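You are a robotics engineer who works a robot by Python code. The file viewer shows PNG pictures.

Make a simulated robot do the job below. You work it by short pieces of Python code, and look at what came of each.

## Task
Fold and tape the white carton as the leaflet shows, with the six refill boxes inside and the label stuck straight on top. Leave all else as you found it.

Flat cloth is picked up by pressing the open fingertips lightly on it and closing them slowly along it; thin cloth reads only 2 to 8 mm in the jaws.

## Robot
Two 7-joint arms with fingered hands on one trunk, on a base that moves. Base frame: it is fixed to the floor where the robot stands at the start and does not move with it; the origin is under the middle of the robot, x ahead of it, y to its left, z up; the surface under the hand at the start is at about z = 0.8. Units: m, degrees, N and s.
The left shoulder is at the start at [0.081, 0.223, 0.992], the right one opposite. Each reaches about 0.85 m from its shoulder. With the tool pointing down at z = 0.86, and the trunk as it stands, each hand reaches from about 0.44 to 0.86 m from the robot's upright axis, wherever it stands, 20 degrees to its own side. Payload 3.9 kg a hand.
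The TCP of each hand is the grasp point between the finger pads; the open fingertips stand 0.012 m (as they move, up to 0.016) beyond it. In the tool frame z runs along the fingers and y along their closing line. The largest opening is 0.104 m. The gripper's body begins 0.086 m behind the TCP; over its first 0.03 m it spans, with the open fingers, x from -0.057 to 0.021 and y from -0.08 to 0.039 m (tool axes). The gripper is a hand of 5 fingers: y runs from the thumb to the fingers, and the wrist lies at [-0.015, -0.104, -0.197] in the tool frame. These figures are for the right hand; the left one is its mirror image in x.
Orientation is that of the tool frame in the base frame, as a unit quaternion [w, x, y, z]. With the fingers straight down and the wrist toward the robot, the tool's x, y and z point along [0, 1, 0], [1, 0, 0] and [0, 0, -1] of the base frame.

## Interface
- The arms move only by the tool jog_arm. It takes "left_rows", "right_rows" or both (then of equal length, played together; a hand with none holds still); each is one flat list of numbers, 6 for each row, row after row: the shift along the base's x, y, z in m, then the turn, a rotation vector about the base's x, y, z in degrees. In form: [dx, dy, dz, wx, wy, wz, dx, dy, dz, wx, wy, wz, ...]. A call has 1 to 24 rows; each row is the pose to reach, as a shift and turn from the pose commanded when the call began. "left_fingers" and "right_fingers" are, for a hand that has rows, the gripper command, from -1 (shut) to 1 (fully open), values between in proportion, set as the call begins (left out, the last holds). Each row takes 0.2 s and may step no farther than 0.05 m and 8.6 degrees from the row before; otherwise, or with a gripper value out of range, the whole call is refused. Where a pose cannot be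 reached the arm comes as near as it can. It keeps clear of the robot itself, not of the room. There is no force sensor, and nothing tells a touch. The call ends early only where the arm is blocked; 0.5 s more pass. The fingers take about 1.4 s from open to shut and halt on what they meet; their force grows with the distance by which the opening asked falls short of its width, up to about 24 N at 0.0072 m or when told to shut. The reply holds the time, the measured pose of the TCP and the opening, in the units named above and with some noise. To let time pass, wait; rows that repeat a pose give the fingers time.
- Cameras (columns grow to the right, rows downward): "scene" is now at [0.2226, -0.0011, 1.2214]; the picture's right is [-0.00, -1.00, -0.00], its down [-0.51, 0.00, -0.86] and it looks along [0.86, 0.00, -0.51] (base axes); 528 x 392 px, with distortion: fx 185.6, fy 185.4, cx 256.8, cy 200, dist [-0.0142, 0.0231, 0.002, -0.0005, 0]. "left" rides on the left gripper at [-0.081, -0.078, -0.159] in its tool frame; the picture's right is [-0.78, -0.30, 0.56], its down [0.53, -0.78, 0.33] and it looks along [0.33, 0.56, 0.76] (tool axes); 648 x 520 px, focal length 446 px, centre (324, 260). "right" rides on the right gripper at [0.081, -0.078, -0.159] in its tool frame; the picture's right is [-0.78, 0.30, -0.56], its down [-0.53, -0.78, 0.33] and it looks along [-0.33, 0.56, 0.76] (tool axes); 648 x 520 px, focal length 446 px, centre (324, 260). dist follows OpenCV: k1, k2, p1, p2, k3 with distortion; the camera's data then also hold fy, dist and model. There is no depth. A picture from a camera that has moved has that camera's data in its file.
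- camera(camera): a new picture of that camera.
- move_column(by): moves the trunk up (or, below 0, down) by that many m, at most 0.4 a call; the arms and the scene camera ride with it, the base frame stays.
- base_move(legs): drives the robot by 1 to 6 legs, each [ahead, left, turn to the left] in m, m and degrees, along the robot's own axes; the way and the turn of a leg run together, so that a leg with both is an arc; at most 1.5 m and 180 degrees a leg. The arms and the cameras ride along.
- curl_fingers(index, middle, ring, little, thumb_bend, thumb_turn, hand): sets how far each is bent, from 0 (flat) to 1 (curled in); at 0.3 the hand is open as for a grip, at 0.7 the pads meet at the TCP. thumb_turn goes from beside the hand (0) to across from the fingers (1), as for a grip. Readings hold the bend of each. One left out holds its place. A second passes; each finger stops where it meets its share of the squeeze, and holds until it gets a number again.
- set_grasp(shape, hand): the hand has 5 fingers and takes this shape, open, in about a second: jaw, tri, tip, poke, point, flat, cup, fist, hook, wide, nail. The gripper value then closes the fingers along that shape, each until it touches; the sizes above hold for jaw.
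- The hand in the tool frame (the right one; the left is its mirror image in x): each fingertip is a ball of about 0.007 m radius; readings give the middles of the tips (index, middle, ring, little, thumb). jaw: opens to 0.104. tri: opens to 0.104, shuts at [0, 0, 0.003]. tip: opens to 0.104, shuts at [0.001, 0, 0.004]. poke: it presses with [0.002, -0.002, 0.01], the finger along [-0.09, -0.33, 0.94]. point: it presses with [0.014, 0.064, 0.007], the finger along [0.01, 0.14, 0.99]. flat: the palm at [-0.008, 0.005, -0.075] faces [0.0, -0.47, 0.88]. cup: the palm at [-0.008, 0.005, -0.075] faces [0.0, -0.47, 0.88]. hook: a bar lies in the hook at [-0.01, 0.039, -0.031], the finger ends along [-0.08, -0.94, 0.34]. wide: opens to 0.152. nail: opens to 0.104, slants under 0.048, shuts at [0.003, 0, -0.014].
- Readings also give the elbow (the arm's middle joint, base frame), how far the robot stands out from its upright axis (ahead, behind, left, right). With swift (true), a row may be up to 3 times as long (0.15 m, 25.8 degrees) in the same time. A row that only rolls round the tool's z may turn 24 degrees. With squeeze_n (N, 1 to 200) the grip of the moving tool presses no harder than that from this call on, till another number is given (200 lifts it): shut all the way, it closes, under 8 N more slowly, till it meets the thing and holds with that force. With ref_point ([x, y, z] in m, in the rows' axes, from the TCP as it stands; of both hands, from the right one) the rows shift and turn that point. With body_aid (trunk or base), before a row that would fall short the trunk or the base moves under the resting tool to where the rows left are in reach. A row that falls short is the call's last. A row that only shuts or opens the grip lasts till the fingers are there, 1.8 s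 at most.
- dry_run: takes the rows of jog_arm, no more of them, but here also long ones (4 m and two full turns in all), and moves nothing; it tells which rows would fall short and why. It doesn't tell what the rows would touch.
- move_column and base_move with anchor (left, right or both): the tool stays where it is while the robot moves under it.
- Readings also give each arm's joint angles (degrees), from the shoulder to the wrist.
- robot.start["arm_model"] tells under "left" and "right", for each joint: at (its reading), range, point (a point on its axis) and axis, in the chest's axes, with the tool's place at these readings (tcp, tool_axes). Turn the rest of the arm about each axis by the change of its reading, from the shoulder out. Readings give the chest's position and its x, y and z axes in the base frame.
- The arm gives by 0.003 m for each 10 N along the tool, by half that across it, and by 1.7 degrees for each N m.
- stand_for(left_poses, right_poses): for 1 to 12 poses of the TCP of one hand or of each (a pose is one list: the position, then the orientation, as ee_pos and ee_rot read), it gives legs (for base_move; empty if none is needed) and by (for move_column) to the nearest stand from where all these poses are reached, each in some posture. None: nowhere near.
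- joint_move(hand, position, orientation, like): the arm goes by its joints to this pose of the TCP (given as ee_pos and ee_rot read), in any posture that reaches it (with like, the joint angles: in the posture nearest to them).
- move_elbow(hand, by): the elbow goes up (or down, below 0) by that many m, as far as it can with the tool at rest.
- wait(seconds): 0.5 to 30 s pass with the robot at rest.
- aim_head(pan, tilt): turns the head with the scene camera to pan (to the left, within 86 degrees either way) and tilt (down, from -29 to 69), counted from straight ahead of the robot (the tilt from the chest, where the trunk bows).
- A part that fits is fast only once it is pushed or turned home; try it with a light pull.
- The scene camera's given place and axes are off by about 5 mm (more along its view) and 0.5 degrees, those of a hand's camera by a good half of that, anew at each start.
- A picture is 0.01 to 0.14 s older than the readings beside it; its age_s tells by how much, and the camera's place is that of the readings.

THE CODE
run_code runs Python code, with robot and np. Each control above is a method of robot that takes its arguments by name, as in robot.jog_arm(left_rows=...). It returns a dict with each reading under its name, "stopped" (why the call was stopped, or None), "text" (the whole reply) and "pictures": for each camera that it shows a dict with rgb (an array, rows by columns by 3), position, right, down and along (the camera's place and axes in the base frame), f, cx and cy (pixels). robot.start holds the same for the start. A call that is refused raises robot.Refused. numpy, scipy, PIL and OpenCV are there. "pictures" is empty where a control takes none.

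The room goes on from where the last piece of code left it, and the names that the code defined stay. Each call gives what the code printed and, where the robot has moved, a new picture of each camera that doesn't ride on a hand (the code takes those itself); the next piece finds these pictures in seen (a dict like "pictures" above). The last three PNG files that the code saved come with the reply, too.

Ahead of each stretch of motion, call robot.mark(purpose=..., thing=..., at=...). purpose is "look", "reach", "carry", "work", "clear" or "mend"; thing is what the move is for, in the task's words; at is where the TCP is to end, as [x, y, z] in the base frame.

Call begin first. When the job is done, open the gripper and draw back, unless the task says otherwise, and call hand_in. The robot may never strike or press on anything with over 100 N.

Request:
begin()

```text
The code runs in /workdir/runs/start0.
t: 0.0
left_ee_pos: [0.5317, 0.0879, 1.0119]
left_ee_rot: [-0.001, 0.707, 0.707, -0.001]
left_grip_width: 0.1037
left_shape: jaw
left_bend: [0.3, 0.3, 0.3, 0.3, 0.3, 0.97]
left_fingertips: [[-0.0063, 0.0579, 0.0026], [0.0103, 0.0591, 0.0048], [0.0283, 0.0599, -0.0001], [0.0428, 0.0574, -0.0193], [-0.0001, -0.0591, 0.0023]]
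left_joint angles: [116.3, 28.2, -63.4, 102.8, -109.3, 107.6, -113.6]
left_elbow: [0.3699, 0.363, 1.0637]
right_ee_pos: [0.5293, -0.3033, 0.9533]
right_ee_rot: [-0.001, 0.706, 0.708, 0.0]
right_grip_width: 0.1036
right_shape: jaw
right_bend: [0.3, 0.3, 0.3, 0.3, 0.3, 0.97]
right_fingertips: [[0.006, 0.0583, 0.0033], [-0.0109, 0.0589, 0.004], [-0.0283, 0.0587, -0.0001], [-0.0428, 0.0572, -0.0195], [-0.0005, -0.0591, 0.0013]]
right_joint angles: [87.7, 56.0, -35.4, 111.5, -113.5, 104.6, -141.3]
right_elbow: [0.2702, -0.487, 0.9514]
trunk travel left (down, up): [-0.125, 0.266]
robot x, y, heading: [0.0007, -0.0018, 0.3]
stands out: [0.608, 0.439, 0.434, 0.569]
chest position: [0.0447, -0.0005, 1.0015]
chest axes: [[0.9679, 0.0002, -0.2514], [0.0, 1.0, 0.001], [0.2514, -0.0009, 0.9679]]
head pan, tilt: [0.0, 16.4]
at 0 s; pictures: scene
```

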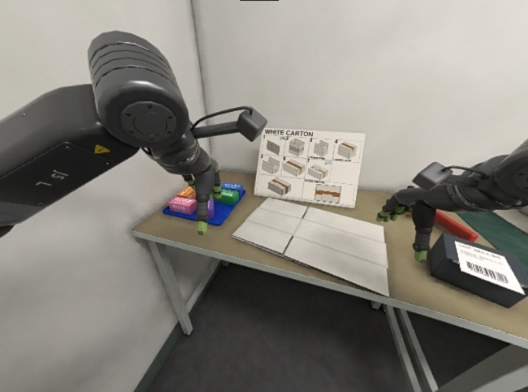

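```python
from PIL import Image
import cv2, json
print(robot.start.keys())
for k,v in robot.start.items():
    if k not in('pictures','text'): print(k, v)
def save(p,name,scale=1):
    im=Image.fromarray(p['rgb'])
    if scale!=1: im=im.resize((int(im.width*scale),int(im.height*scale)),Image.LANCZOS)
    im.save(name)
P={}
for c in ['scene','left','right']:
    r=robot.camera(camera=c); p=r['pictures'][c]; P[c]=p
    print({k:v for k,v in p.items() if k!='rgb'})
    save(p,f'{c}.png',3 if c=='scene' else 2)
```

```text
dict_keys(['stopped', 'text', 't', 'left_ee_pos', 'left_ee_rot', 'left_grip_width', 'left_shape', 'left_bend', 'left_fingertips', 'left_joint angles', 'left_elbow', 'right_ee_pos', 'right_ee_rot', 'right_grip_width', 'right_shape', 'right_bend', 'right_fingertips', 'right_joint angles', 'right_elbow', 'trunk travel left (down, up)', 'robot x, y, heading', 'stands out', 'chest position', 'chest axes', 'head pan, tilt', 'pictures', 'arm_model'])
stopped None
t 0.0
left_ee_pos [0.5317, 0.0879, 1.0119]
left_ee_rot [-0.001, 0.707, 0.707, -0.001]
left_grip_width 0.1037
left_shape jaw
left_bend [0.3, 0.3, 0.3, 0.3, 0.3, 0.97]
left_fingertips [[-0.0063, 0.0579, 0.0026], [0.0103, 0.0591, 0.0048], [0.0283, 0.0599, -0.0001], [0.0428, 0.0574, -0.0193], [-0.0001, -0.0591, 0.0023]]
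left_joint angles [116.3, 28.2, -63.4, 102.8, -109.3, 107.6, -113.6]
left_elbow [0.3699, 0.363, 1.0637]
right_ee_pos [0.5293, -0.3033, 0.9533]
right_ee_rot [-0.001, 0.706, 0.708, 0.0]
right_grip_width 0.1036
right_shape jaw
right_bend [0.3, 0.3, 0.3, 0.3, 0.3, 0.97]
right_fingertips [[0.006, 0.0583, 0.0033], [-0.0109, 0.0589, 0.004], [-0.0283, 0.0587, -0.0001], [-0.0428, 0.0572, -0.0195], [-0.0005, -0.0591, 0.0013]]
right_joint angles [87.7, 56.0, -35.4, 111.5, -113.5, 104.6, -141.3]
right_elbow [0.2702, -0.487, 0.9514]
trunk travel left (down, up) [-0.125, 0.266]
robot x, y, heading [0.0007, -0.0018, 0.3]
stands out [0.608, 0.439, 0.434, 0.569]
chest position [0.0447, -0.0005, 1.0015]
chest axes [[0.9679, 0.0002, -0.2514], [0.0, 1.0, 0.001], [0.2514, -0.0009, 0.9679]]
head pan, tilt [0.0, 16.4]
arm_model {'left': {'at': [116.35, 28.21, -63.45, 102.83, -109.32, 107.61, -113.58], 'range': [[-66.0, 170.0], [-23.0, 147.0], [-147.0, 147.0], [2.0, 144.0], [-164.0, 164.0], [-115.0, 115.0], [-172.0, 172.0]], 'point': [[0.0372, 0.1545, 0.0], [0.0373, 0.224, -0.0001], [0.1148, 0.2705, 0.0385], [0.2992, 0.3631, 0.1404], [0.3153, 0.2844, 0.1979], [0.3151, 0.1048, 0.2981], [0.3583, 0.1048, 0.264]], 'axis': [[-0.0002, -1.0, 0.0009], [-0.4462, 0.0009, 0.8949], [-0.7888, -0.4728, -0.3928], [0.5881, -0.3947, -0.7059], [0.001, 0.8731, -0.4875], [0.5686, 0.4005, 0.7185], [-0.7844, 0.0007, 0.6203]], 'slides': [False, False, False, False, False, False, False], 'tcp': [0.4661, 0.0896, 0.1337], 'tool_axes': [[0.0002, 1.0, -0.0009], [0.9674, 0.0, 0.2531], [0.2531, -0.0009, -0.9674]]}, 'right': {'at': [87.67, 55.99, -35.43, 111.52, -113.5, 104.63, -141.27], 'range': [[-66.0, 170.0], [-23.0, 147.0], [-147.0, 147.0], [2.0, 144.0], [-164.0, 164.0], [-115.0, 115.0], [-172.0, 172.0]], 'point': [[0.0372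, -0.1526, 0.0003], [0.0372, -0.2221, 0.0003], [0.0921, -0.3036, -0.0017], [0.2304, -0.4872, 0.0096], [0.2708, -0.4416, 0.0874], [0.3264, -0.3169, 0.2412], [0.3695, -0.317, 0.207]], 'axis': [[-0.0002, -1.0, 0.0009], [-0.0379, -0.0009, -0.9993], [0.5588, -0.8291, -0.0204], [-0.6531, -0.4551, 0.6053], [0.2706, 0.6063, 0.7478], [-0.3883, 0.7795, -0.4915], [0.784, -0.0009, -0.6208]], 'slides': [False, False, False, False, False, False, False], 'tcp': [0.4773, -0.3022, 0.0767], 'tool_axes': [[0.0002, 1.0, -0.0013], [0.9676, 0.0002, 0.2526], [0.2526, -0.0013, -0.9676]]}}
{'position': array([ 2.2260e-01, -1.1000e-03,  1.2214e+00]), 'right': array([-1.e-04, -1.e+00, -9.e-04]), 'down': array([-5.146e-01,  8.000e-04, -8.574e-01]), 'along': array([ 8.574e-01,  4.000e-04, -5.146e-01]), 'f': 185.6, 'cx': 256.8, 'cy': 200.0, 'fy': 185.4, 'dist': array([-0.0142,  0.0231,  0.002 , -0.0005,  0.    ]), 'model': 'radial', 'age_s': 0.029}
{'position': array([0.4538, 0.0081, 1.1709]), 'right': array([-0.2961, -0.7753, -0.558 ]), 'down': array([-0.7773,  0.535 , -0.3309]), 'along': array([ 0.5551,  0.3357, -0.761 ]), 'f': 445.6, 'cx': 324.0, 'cy': 260.0, 'age_s': 0.02}
{'position': array([ 0.4523, -0.2228,  1.1119]), 'right': array([ 0.2969, -0.7761,  0.5563]), 'down': array([-0.777 , -0.535 , -0.3315]), 'along': array([ 0.555 , -0.3338, -0.7619]), 'f': 445.6, 'cx': 324.0, 'cy': 260.0, 'age_s': 0.038}
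at 0 s; pictures: scene.png, left.png, right.png
```

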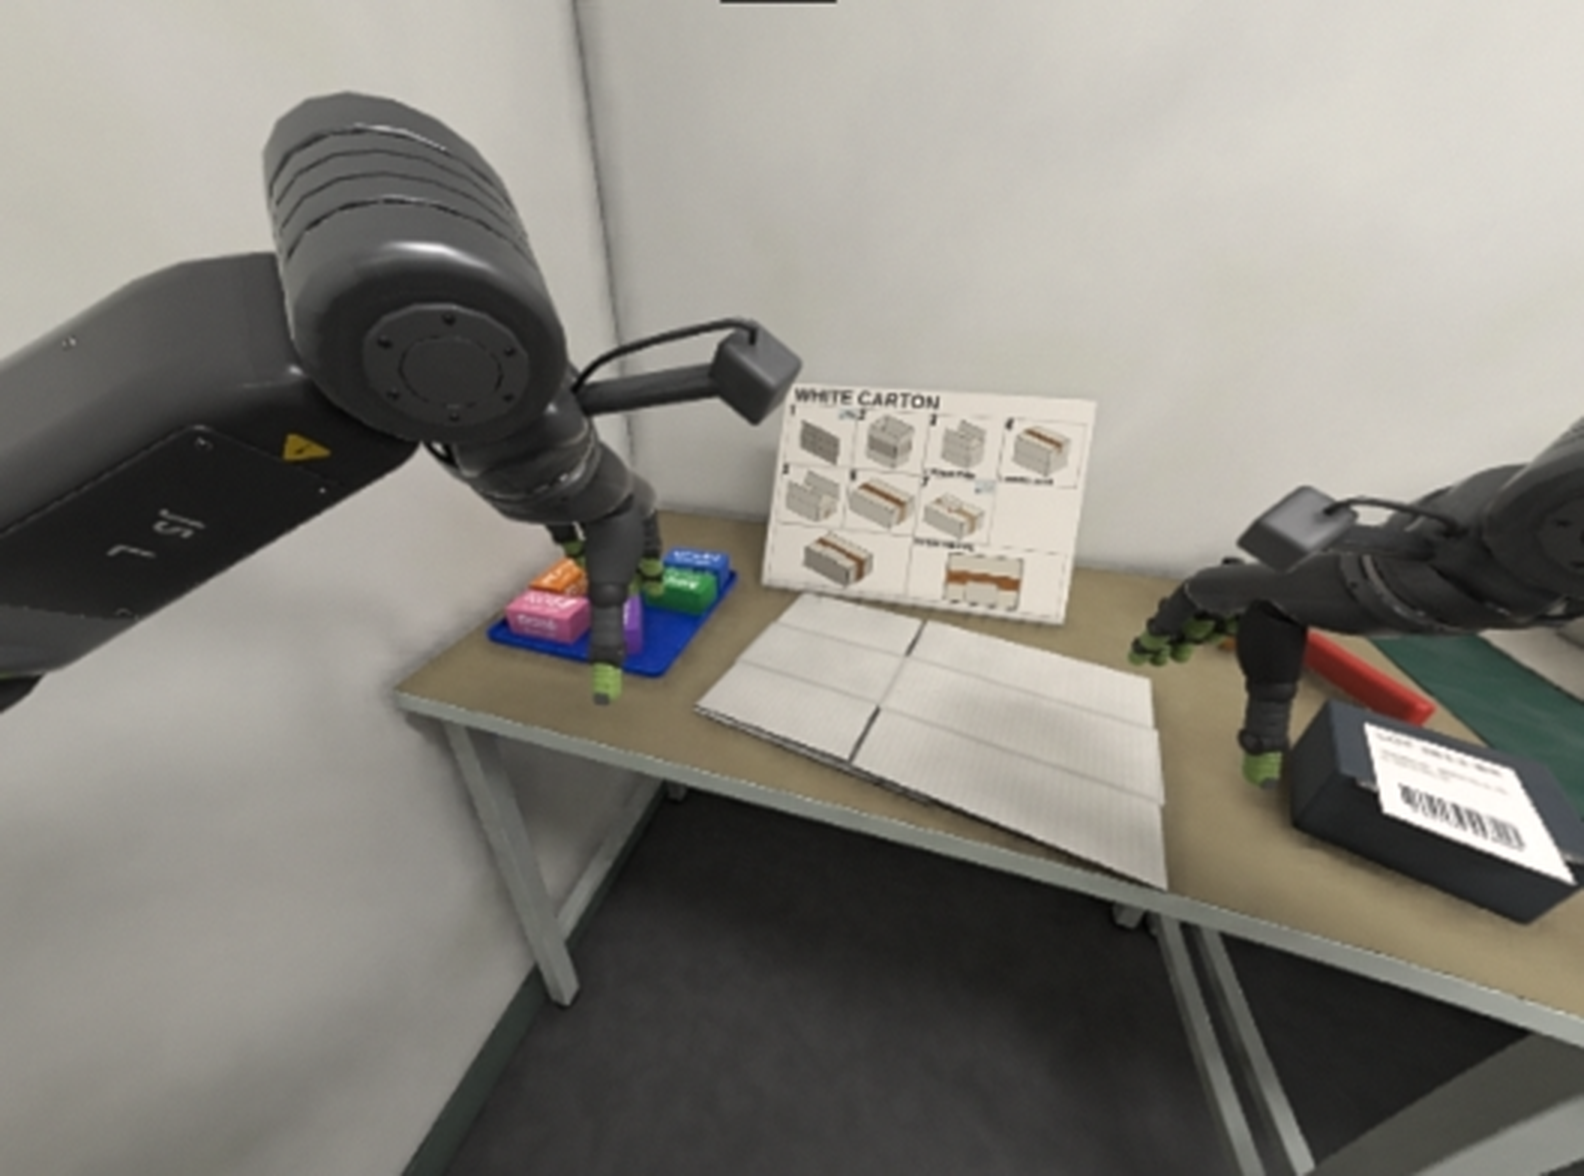

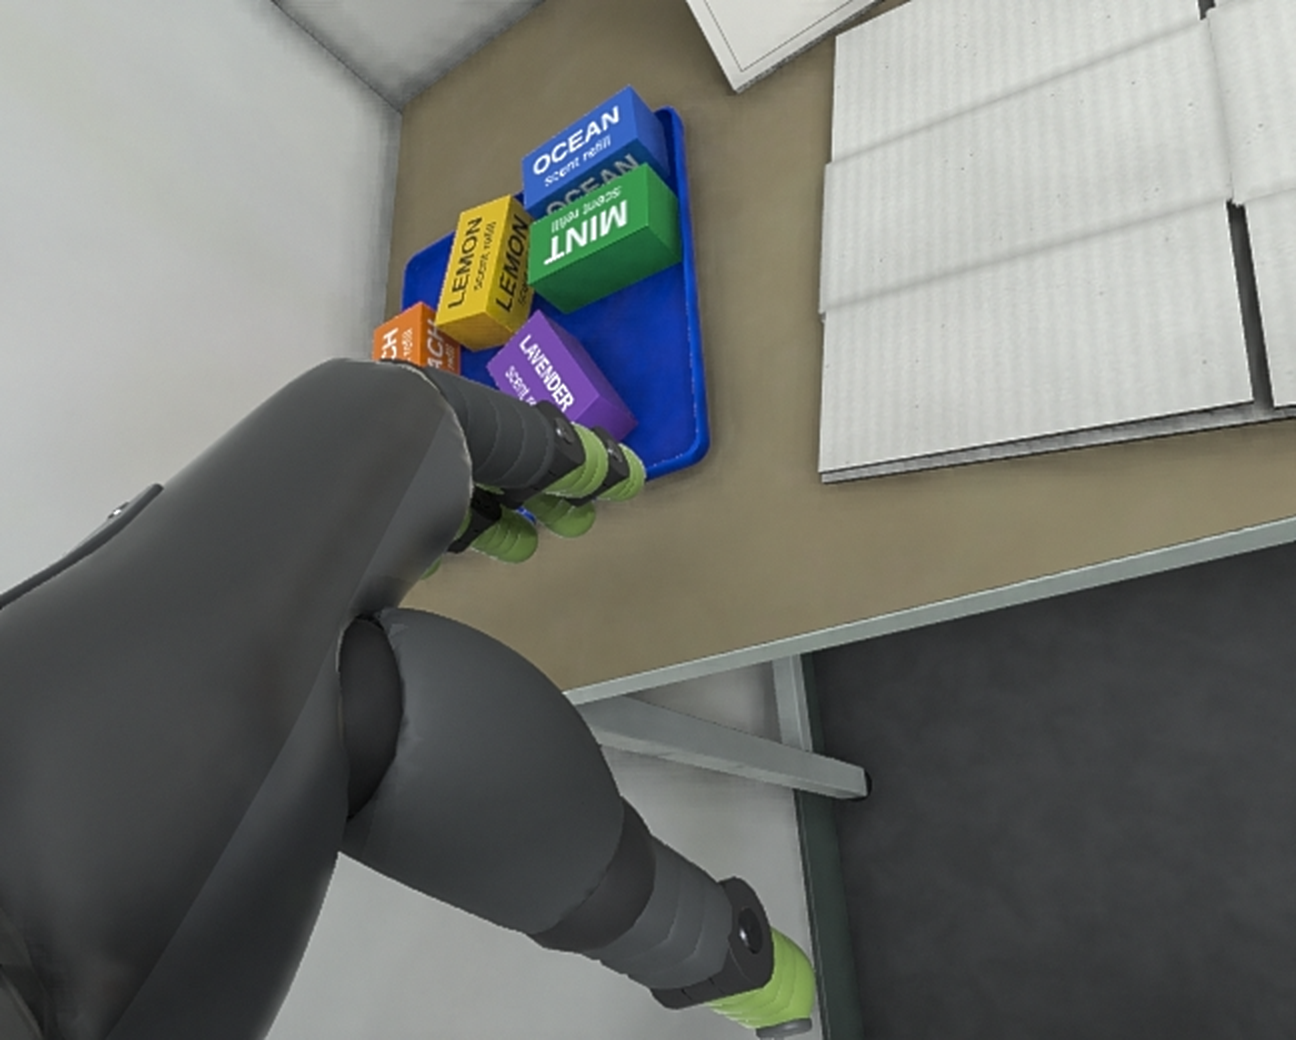

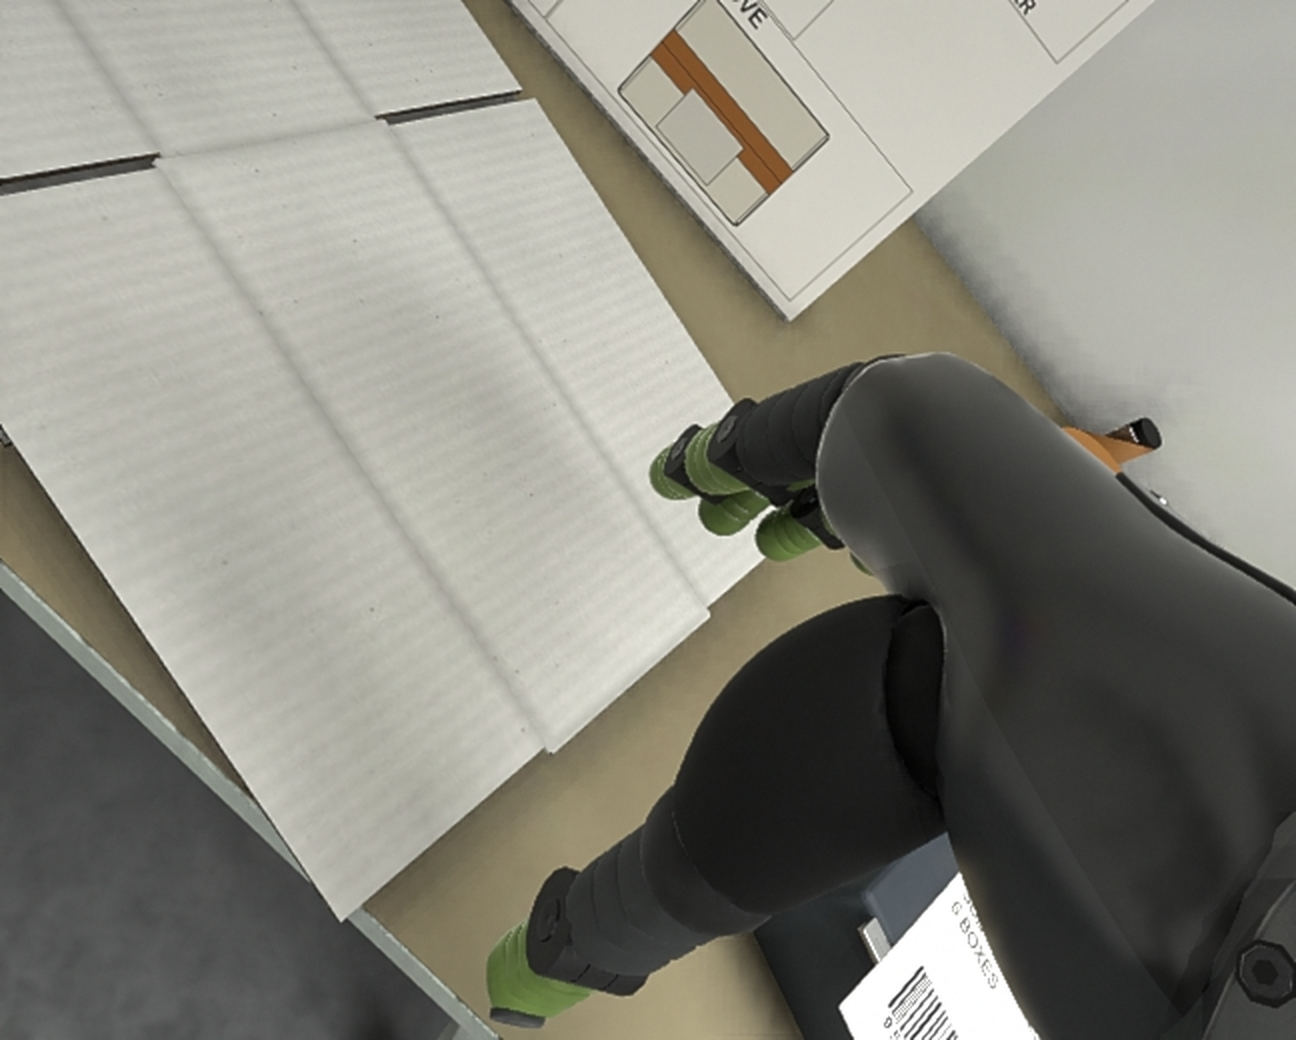

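```python
def avg(c,n=8):
    ps=[robot.camera(camera=c)['pictures'][c] for _ in range(n)]
    p=dict(ps[-1]); p['rgb']=np.mean([q['rgb'].astype(float) for q in ps],0).round().astype(np.uint8); return p
def crop(p,x0,y0,x1,y1,s,name):
    im=Image.fromarray(p['rgb'][y0:y1,x0:x1]); im=im.resize((im.width*s,im.height*s),Image.BICUBIC); im.save(name)
def ray(p,u,v):
    x=(u-p['cx'])/p['f']; y=(v-p['cy'])/p.get('fy',p['f'])
    if 'dist' in p:
        q=cv2.undistortPoints(np.array([[[x,y]]],float),np.eye(3),np.array(p['dist'],float))[0,0]; x,y=q
    d=np.array(p['along'])+x*np.array(p['right'])+y*np.array(p['down'])
    return np.array(p['position']),d/np.linalg.norm(d)
def onz(p,u,v,z):
    o,d=ray(p,u,v); return o+d*(z-o[2])/d[2]
def proj(p,X):
    X=np.array(X,float)-p['position']; z=X@p['along']; x=X@p['right']/z; y=X@p['down']/z
    if 'dist' in p:
        k1,k2,p1,p2,k3=p['dist']; r2=x*x+y*y; k=1+k1*r2+k2*r2*r2+k3*r2**3
        x,y=x*k+2*p1*x*y+p2*(r2+2*x*x), y*k+p1*(r2+2*y*y)+2*p2*x*y
    return np.array([p['cx']+p['f']*x,p['cy']+p.get('fy',p['f'])*y])
def tri(*obs):
    A=np.zeros((3,3));b=np.zeros(3);R=[]
    for p,u,v in obs:
        o,d=ray(p,u,v); M=np.eye(3)-np.outer(d,d); A+=M;b+=M@o;R.append((o,M))
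    X=np.linalg.solve(A,b); return X,[round(float(np.linalg.norm(M@(X-o))),4) for o,M in R]
np.set_printoptions(precision=4,suppress=True,linewidth=160)
S0=avg('scene',12)
crop(S0,245,120,375,215,10,'a.png')
crop(S0,370,150,528,330,7,'b.png')
L0=P['left'];R0=P['right']
print(tri((S0,695/3,708/3),(L0,820/2,472/2)))
print(tri((S0,1167/3,888/3),(R0,342/2,920/2)))
print(tri((S0,1064/3,624/3),(R0,790/2,320/2)))
print(tri((S0,763/3,583/3),(L0,737/2,92/2)))
print(tri((S0,878/3,708/3),(L0,1234/2,203/2),(R0,157/2,158/2)))
```

```text
(array([0.6871, 0.0792, 0.8035]), [0.0031, 0.0031])
(array([ 0.4808, -0.3089,  0.8055]), [0.0007, 0.0007])
(array([ 0.837 , -0.3898,  0.8155]), [0.0002, 0.0002])
(array([0.9101, 0.0092, 0.8369]), [0.0004, 0.0004])
(array([ 0.6829, -0.1208,  0.8075]), [0.0025, 0.0021, 0.0005])
at 0 s; pictures: a.png, b.png
```

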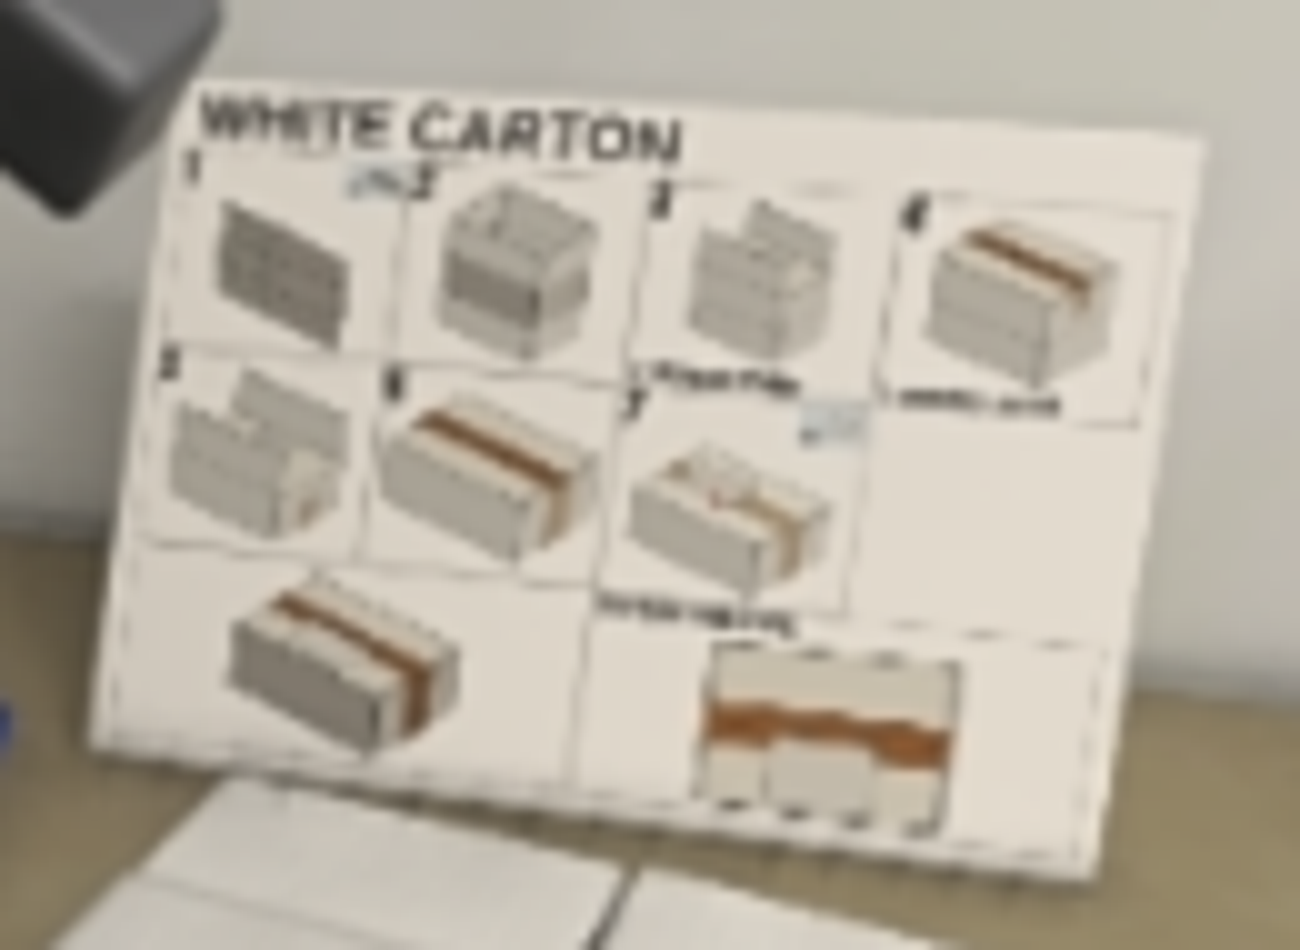

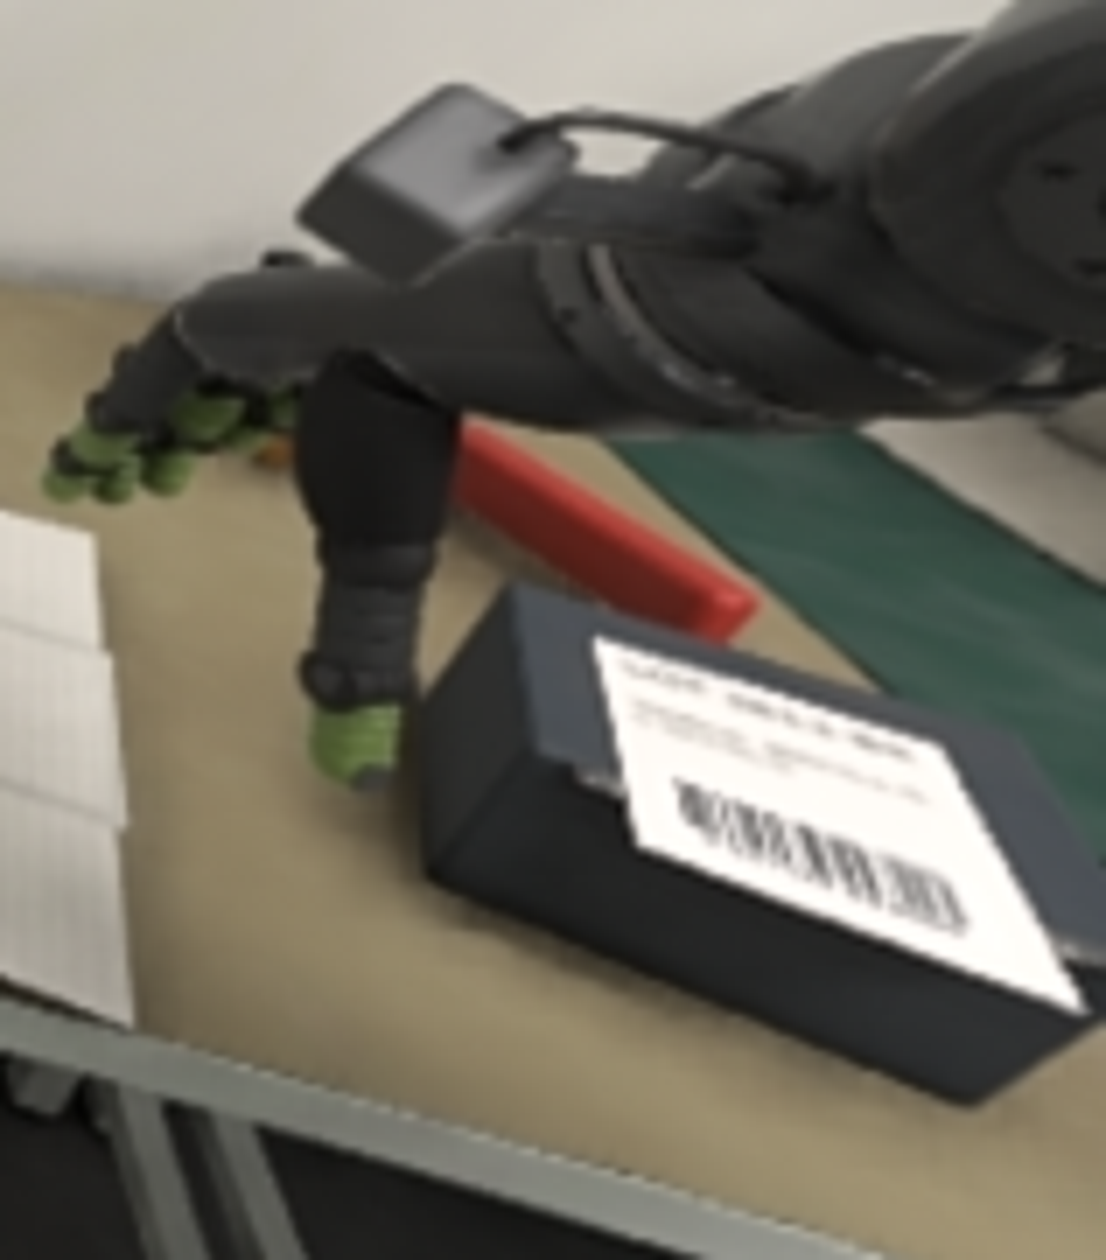

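```python
def projN(p,X):
    X=np.array(X,float)-p['position']; z=X@p['along']; x=X@p['right']/z; y=X@p['down']/z
    if 'dist' in p:
        k1,k2,p1,p2,k3=p['dist']; r2=x*x+y*y; k=1+k1*r2+k2*r2*r2+k3*r2**3
        x,y=x*k+2*p1*x*y+p2*(r2+2*x*x), y*k+p1*(r2+2*y*y)+2*p2*x*y
    u=p['cx']+p['f']*x; v=p['cy']+p.get('fy',p['f'])*y
    u=np.where(z>0.01,u,-100); return u,v
def ortho(p,z,x0,x1,y0,y1,res=0.001,grid=0.1,name=None):
    xs=np.arange(x1,x0,-res); ys=np.arange(y1,y0,-res)
    Y,X=np.meshgrid(ys,xs); Pts=np.stack([X,Y,np.full_like(X,z)],-1)
    u,v=projN(p,Pts); im=cv2.remap(p['rgb'],u.astype(np.float32),v.astype(np.float32),cv2.INTER_CUBIC)
    if grid:
        for gx in np.arange(np.ceil(x0/grid)*grid,x1,grid):
            r=int(round((x1-gx)/res)); cv2.line(im,(0,r),(im.shape[1],r),(0,200,255),1); cv2.putText(im,f'{gx:.2f}',(2,r-2),0,0.45,(255,0,0),1)
        for gy in np.arange(np.ceil(y0/grid)*grid,y1,grid):
            c=int(round((y1-gy)/res)); cv2.line(im,(c,0),(c,im.shape[0]),(0,200,255),1); cv2.putText(im,f'{gy:.2f}',(c+2,12),0,0.45,(255,0,0),1)
    if name: Image.fromarray(im).save(name)
    return im
ortho(S0,0.8,0.2,1.3,-1.1,0.5,name='a.png');
for u,v in [(395,690),(1584,1005),(660,515),(1180,580),(1375,640)]: print(onz(S0,u/3,v/3,0.8))
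print(onz(R0,0,560/2,.8),onz(R0,495/2,1035/2,.8),onz(L0,565/2,692/2,.8),onz(L0,1296/2,517/2,.8),onz(L0,402/2,110/2,.8))
print(robot.start['text'][:300])
```

```text
[0.7233 0.435  0.8   ]
[ 0.4223 -0.5224  0.8   ]
[1.2524 0.2175 0.8   ]
[ 0.9865 -0.6434  0.8   ]
[ 0.8256 -0.7871  0.8   ]
[ 0.5326 -0.1683  0.8   ] [ 0.4687 -0.3744  0.8   ] [0.6614 0.2534 0.8   ] [ 0.5628 -0.065   0.8   ] [1.2649 0.2557 0.8   ]
t: 0.0
left_ee_pos: [0.5317, 0.0879, 1.0119]
left_ee_rot: [-0.001, 0.707, 0.707, -0.001]
left_grip_width: 0.1037
left_shape: jaw
left_bend: [0.3, 0.3, 0.3, 0.3, 0.3, 0.97]
left_fingertips: [[-0.0063, 0.0579, 0.0026], [0.0103, 0.0591, 0.0048], [0.0283, 0.0599, -0.0001], [0.0428, 0.0574, -0.0193], [-0
at 0 s; pictures: a.png
```

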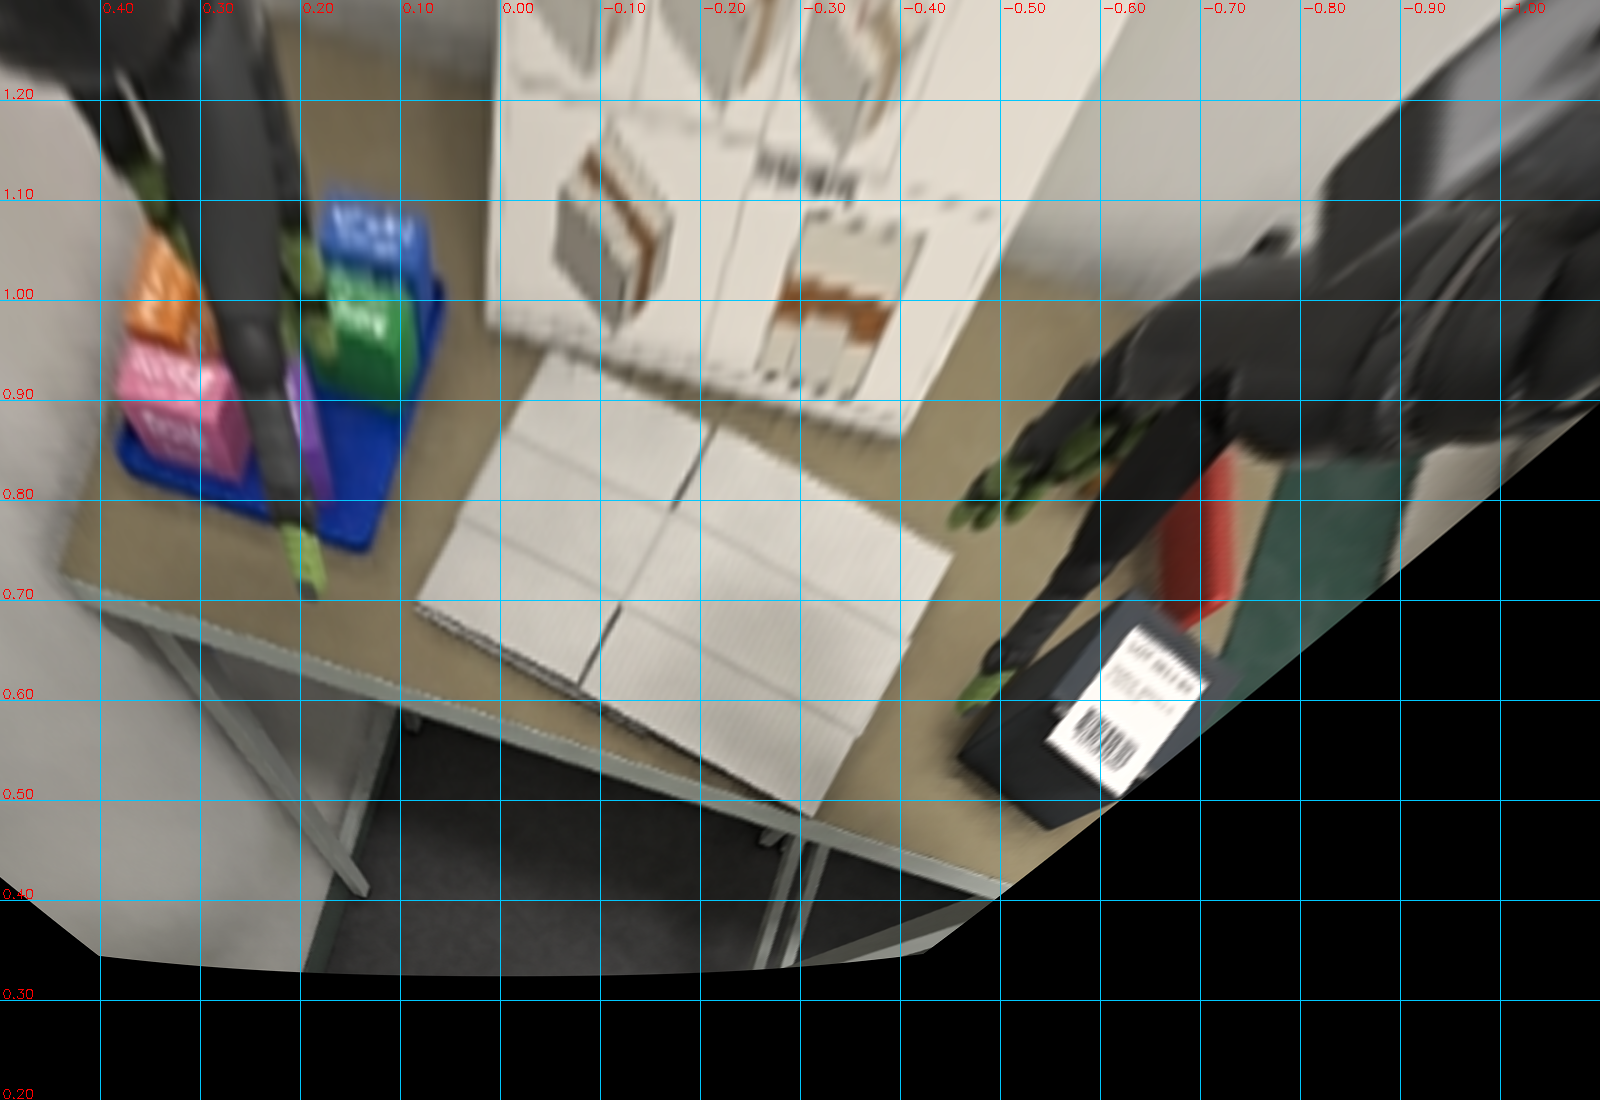

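```python
from scipy.spatial.transform import Rotation as Rot, Slerp
def q2R(q): return Rot.from_quat([q[1],q[2],q[3],q[0]]).as_matrix()
def R2q(R):
    q=Rot.from_matrix(R).as_quat(); return [float(q[3]),float(q[0]),float(q[1]),float(q[2])]
def Rx(a): return Rot.from_euler('x',a,degrees=True).as_matrix()
def Ry(a): return Rot.from_euler('y',a,degrees=True).as_matrix()
def Rz(a): return Rot.from_euler('z',a,degrees=True).as_matrix()
DOWN=np.array([[0,1,0],[1,0,0],[0,0,-1.]])
CAM={}
for h,p in (('left',L0),('right',R0)):
    R=q2R(robot.start[h+'_ee_rot']); t=np.array(robot.start[h+'_ee_pos'])
    CAM[h]=dict(position=R.T@(p['position']-t),right=R.T@p['right'],down=R.T@p['down'],along=R.T@p['along'])
def camat(h,t,R):
    c=CAM[h]; return dict(position=t+R@c['position'],right=R@c['right'],down=R@c['down'],along=R@c['along'],f=445.6,cx=324.,cy=260.)
bl=onz(S0,763/3,583/3,.803); br=onz(S0,1064/3,624/3,.803); print(bl,br,np.linalg.norm(bl-br))
e=(br-bl)/np.linalg.norm(br-bl)
best=None
for lean in range(0,40,2):
  for Hh in np.arange(.24,.36,.005):
    n=np.array([-e[1],e[0],0]); up=n*np.sin(np.radians(lean))+np.array([0,0,1])*np.cos(np.radians(lean))
    er=np.linalg.norm(proj(S0,br+up*Hh)-[1096/3,401/3])+np.linalg.norm(proj(S0,bl+up*Hh)-[790/3,383/3])
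    if best is None or er<best[0]: best=(er,lean,Hh,up)
print(best); up=best[3]; Hh=best[2]
LEAF=[bl,br,br+up*Hh,bl+up*Hh]; print(LEAF)
for t,pitch,yaw in [([.56,-.30,1.10],35,0),([.58,-.28,1.10],30,-5),([.60,-.25,1.08],35,-10),([.62,-.28,1.05],35,-5)]:
    c=camat('right',np.array(t),Rz(yaw)@Ry(-pitch)@DOWN); print(t,pitch,yaw,[proj(c,X).round() for X in LEAF])
```

```text
[0.9706 0.0106 0.803 ] [ 0.8562 -0.4018  0.803 ] 0.42799788307029196
(np.float64(1.085561067925851), 32, np.float64(0.31000000000000005), array([ 0.5106, -0.1417,  0.848 ]))
[array([0.9706, 0.0106, 0.803 ]), array([ 0.8562, -0.4018,  0.803 ]), array([ 1.0144, -0.4457,  1.0659]), array([ 1.1289, -0.0333,  1.0659])]
[0.56, -0.3, 1.1] 35 0 [array([-56., 178.]), array([222., 392.]), array([360., 216.]), array([125.,  18.])]
[0.58, -0.28, 1.1] 30 -5 [array([-71., 154.]), array([231., 370.]), array([369., 189.]), array([112., -32.])]
[0.6, -0.25, 1.08] 35 -10 [array([-121.,  182.]), array([231., 393.]), array([357., 198.]), array([ 79., -24.])]
[0.62, -0.28, 1.05] 35 -5 [array([-106.,  158.]), array([239., 395.]), array([381., 194.]), array([104., -37.])]
at 0 s; pictures: none, as the robot has not moved
```

```python
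import inspect
for t,pitch,yaw in [([.62,-.22,1.10],30,0),([.65,-.22,1.08],25,0),([.66,-.20,1.08],22,-5),([.62,-.25,1.08],25,5),([.70,-.20,1.06],20,0),([.60,-.25,1.10],22,5)]:
    c=camat('right',np.array(t),Rz(yaw)@Ry(-pitch)@DOWN); print(t,pitch,yaw,[proj(c,X).round() for X in LEAF])
for t,pitch,yaw in [([.62,.0,1.10],30,-35),([.60,.05,1.10],25,-40),([.65,.0,1.08],25,-35),([.6,.088,1.08],25,-45)]:
    c=camat('left',np.array(t),Rz(yaw)@Ry(-pitch)@DOWN); print('L',t,pitch,yaw,[proj(c,X).round() for X in LEAF])
print([m for m in dir(robot) if not m.startswith('_')])
r=robot.dry_run(right_rows=[0.09,0.08,0.13,0,-25,0]); print(r['text'])
```

```text
[0.62, -0.22, 1.1] 30 0 [array([  5., 206.]), array([281., 428.]), array([426., 245.]), array([184.,  30.])]
[0.65, -0.22, 1.08] 25 0 [array([ 17., 177.]), array([300., 415.]), array([460., 228.]), array([204., -14.])]
[0.66, -0.2, 1.08] 22 -5 [array([  7., 169.]), array([308., 397.]), array([463., 209.]), array([193., -46.])]
[0.62, -0.25, 1.08] 25 5 [array([ 44., 160.]), array([294., 401.]), array([460., 225.]), array([224.,  -7.])]
[0.7, -0.2, 1.06] 20 0 [array([ 34., 169.]), array([330., 429.]), array([513., 233.]), array([236., -47.])]
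[0.6, -0.25, 1.1] 22 5 [array([ 60., 150.]), array([294., 382.]), array([457., 218.]), array([232., -14.])]
L [0.62, 0.0, 1.1] 30 -35 [array([350., 409.]), array([583., 199.]), array([424.,  50.]), array([211., 246.])]
L [0.6, 0.05, 1.1] 25 -40 [array([338., 369.]), array([536., 160.]), array([384.,  27.]), array([191., 224.])]
L [0.65, 0.0, 1.08] 25 -35 [array([340., 386.]), array([579., 161.]), array([410.,  -0.]), array([186., 220.])]
L [0.6, 0.088, 1.08] 25 -45 [array([330., 358.]), array([510., 147.]), array([359.,  26.]), array([175., 220.])]
['Refused', 'start']
every row is in reach
right fingertips at the last pose, as now bent (base frame): [[0.671, -0.217, 1.106], [0.673, -0.234, 1.106], [0.671, -0.251, 1.11], [0.661, -0.266, 1.126], [0.565, -0.223, 1.058]]
at 0 s; pictures: scene
```

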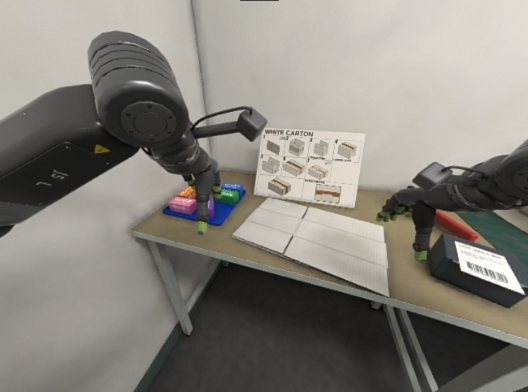

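```python
ST={'r':robot.start}
CMD={h:(np.array(robot.start[h+'_ee_pos']),q2R(robot.start[h+'_ee_rot'])) for h in('left','right')}
def meas(h): r=ST['r']; return np.array(r[h+'_ee_pos']),q2R(r[h+'_ee_rot'])
def sync(*hs):
    for h in hs or ('left','right'): CMD[h]=meas(h)
def ang(R1,R2): return np.degrees(Rot.from_matrix(R2@R1.T).magnitude())
def lerp(a,b,s):
    return a[0]+(b[0]-a[0])*s, Rot.from_rotvec(Rot.from_matrix(b[1]@a[1].T).as_rotvec()*s).as_matrix()@a[1]
def nsteps(a,b,v,w): return max(1,int(np.ceil(max(np.linalg.norm(b[0]-a[0])/v,ang(a[1],b[1])/w)-1e-6)))
def expand(L,R,v,w):
    out={'left':[],'right':[]}; cur=dict(CMD); n=max(len(L or []),len(R or []))
    for i in range(n):
        tg={}
        for h,W in(('left',L),('right',R)):
            if W:
                x=W[min(i,len(W)-1)]
                tg[h]=cur[h] if x is None else (np.array(x[0],float) if x[0] is not None else cur[h][0], x[1] if x[1] is not None else cur[h][1])
        vi=v[i] if isinstance(v,(list,tuple)) else v
        k=max(nsteps(cur[h],tg[h],vi,w) for h in tg)
        for h in tg:
            out[h]+=[lerp(cur[h],tg[h],(j+1)/k) for j in range(k)]; cur[h]=tg[h]
    return out
def torows(h,ps):
    t0,R0_=CMD[h]; rows=[]
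    for t,R in ps: rows+=list(t-t0)+list(np.degrees(Rot.from_matrix(R@R0_.T).as_rotvec()))
    return [float(round(x,5)) for x in rows]
def rep(r,hs=('left','right')):
    for h in hs:
        t,R=meas(h); print(f" {h}: pos {t} err {np.round((t-CMD[h][0])*1000,1)}mm {ang(R,CMD[h][1]):.1f}deg w={r.get(h+'_grip_width')} q={r[h+'_joint angles']}")
def go(L=None,R=None,lf=None,rf=None,v=0.04,w=7.5,quiet=False,**kw):
    P_=expand(L,R,v,w); n=max(len(P_['left']),len(P_['right'])); i=0
    nc=int(np.ceil(n/24)); per=int(np.ceil(n/nc))
    while i<n:
        a=dict(kw)
        for h,f in(('left',lf),('right',rf)):
            if P_[h]:
                a[h+'_rows']=torows(h,P_[h][i:i+per])
                if f is not None and i==0: a[h+'_fingers']=float(f)
        r=robot.jog_arm(**a); ST['r']=r
        for h in P_:
            if P_[h]: CMD[h]=P_[h][min(i+per,n)-1]
        if r['stopped']:
            print('STOPPED',r['stopped'],'|',r['text'].split('\nt:')[0][:600]); rep(r); sync(*[h for h in P_ if P_[h]]); return r
        i+=per
    if not quiet: print('t',r['t']); rep(r,[h for h in P_ if P_[h]])
    return r
def dry(L=None,R=None):
    a={}
    for h,W in(('left',L),('right',R)):
        if W: a[h+'_rows']=torows(h,[(np.array(t,float),R_) for t,R_ in W])
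    r=robot.dry_run(**a); print(r['text']); return r
def snap(c,name=None,s=None,n=1):
    p=avg(c,n) if n>1 else robot.camera(camera=c)['pictures'][c]
    if name: save(p,name,s or (3 if c=='scene' else 2))
    return p
robot.mark(purpose='look',thing='leaflet',at=[.62,-.22,1.10])
r=go(R=[([.62,-.22,1.10],Ry(-30)@DOWN)])
print(r['text'])
R1=snap('right',n=4)
im=Image.fromarray(R1['rgb']).resize((648*3,520*3),Image.LANCZOS).rotate(38,Image.BICUBIC,center=(660,690)).crop((0,150,1400,1250)); im.save('a.png')
```

```text
t 2.2
 right: pos [ 0.617  -0.2188  1.1014] err [-3.   1.2  1.4]mm 0.2deg w=0.1036 q=[105.5, 41.7, -44.3, 105.6, -134.2, 93.0, -137.0]
t: 2.2
left_ee_pos: [0.5318, 0.0883, 1.0118]
left_ee_rot: [-0.001, 0.707, 0.707, -0.001]
left_grip_width: 0.1037
left_shape: jaw
left_bend: [0.3, 0.3, 0.3, 0.3, 0.3, 0.97]
left_fingertips: [[-0.0063, 0.0579, 0.0026], [0.0103, 0.0591, 0.0048], [0.0283, 0.0599, -0.0001], [0.0428, 0.0574, -0.0193], [-0.0001, -0.0591, 0.0023]]
left_joint angles: [116.8, 28.1, -63.2, 102.7, -109.1, 108.0, -113.6]
left_elbow: [0.3688, 0.3605, 1.0638]
right_ee_pos: [0.617, -0.2188, 1.1014]
right_ee_rot: [0.183, 0.684, 0.682, 0.183]
right_grip_width: 0.1036
right_shape: jaw
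right_bend: [0.3, 0.3, 0.3, 0.3, 0.3, 0.97]
right_fingertips: [[0.006, 0.0583, 0.0033], [-0.0109, 0.0589, 0.004], [-0.0283, 0.0587, -0.0001], [-0.0428, 0.0572, -0.0195], [-0.0005, -0.0591, 0.0013]]
right_joint angles: [105.5, 41.7, -44.3, 105.6, -134.2, 93.0, -137.0]
right_elbow: [0.3371, -0.4285, 1.0082]
right joints allow a turn about the tool's z of: [160.0, -30.0]
trunk travel left (down, up): [-0.125, 0.266]
robot x, y, heading: [0.0007, -0.0018, 0.3]
stands out: [0.678, 0.439, 0.434, 0.511]
chest position: [0.0451, -0.0009, 0.9995]
chest axes: [[0.9668, 0.0002, -0.2554], [0.0, 1.0, 0.0006], [0.2554, -0.0005, 0.9668]]
head pan, tilt: [0.0, 16.4]
at 2 s; pictures: scene, a.png
```

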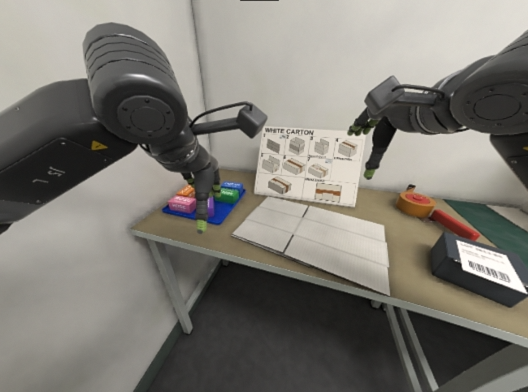

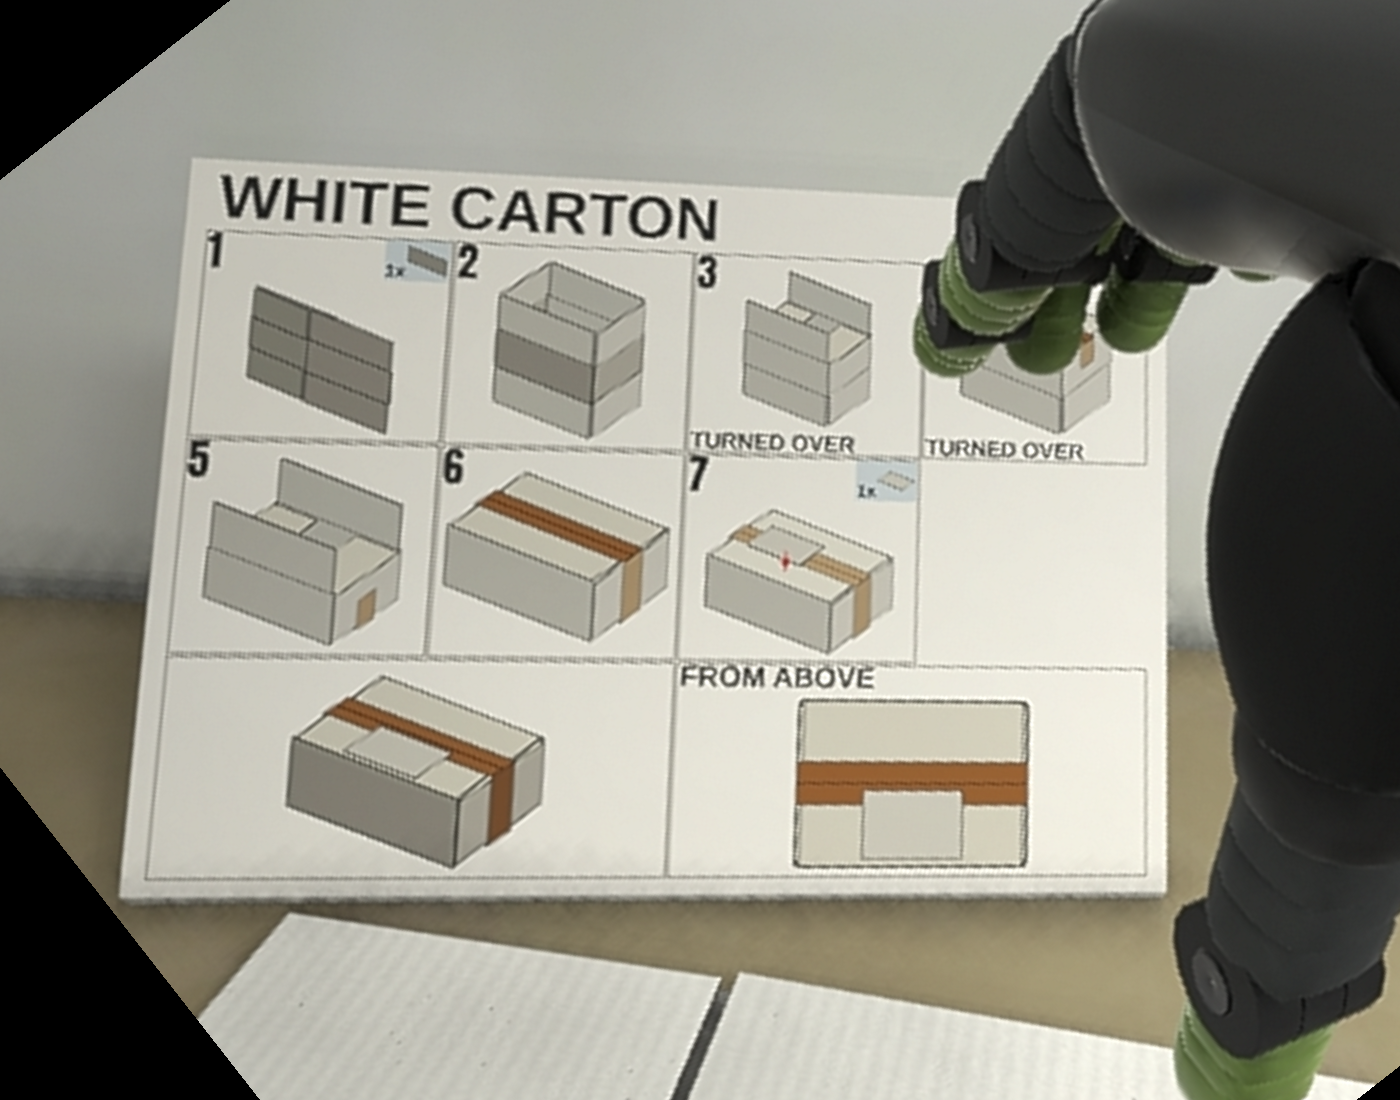

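```python
S1=avg('scene',12)
crop(S1,380,165,528,320,8,'b.png')
ortho(S1,0.82,0.35,1.1,-1.1,-0.3,res=0.0008,name='a.png');
crop(R1,180,90,420,330,5,'c.png')
```

```text
at 2 s; pictures: b.png, a.png, c.png
```

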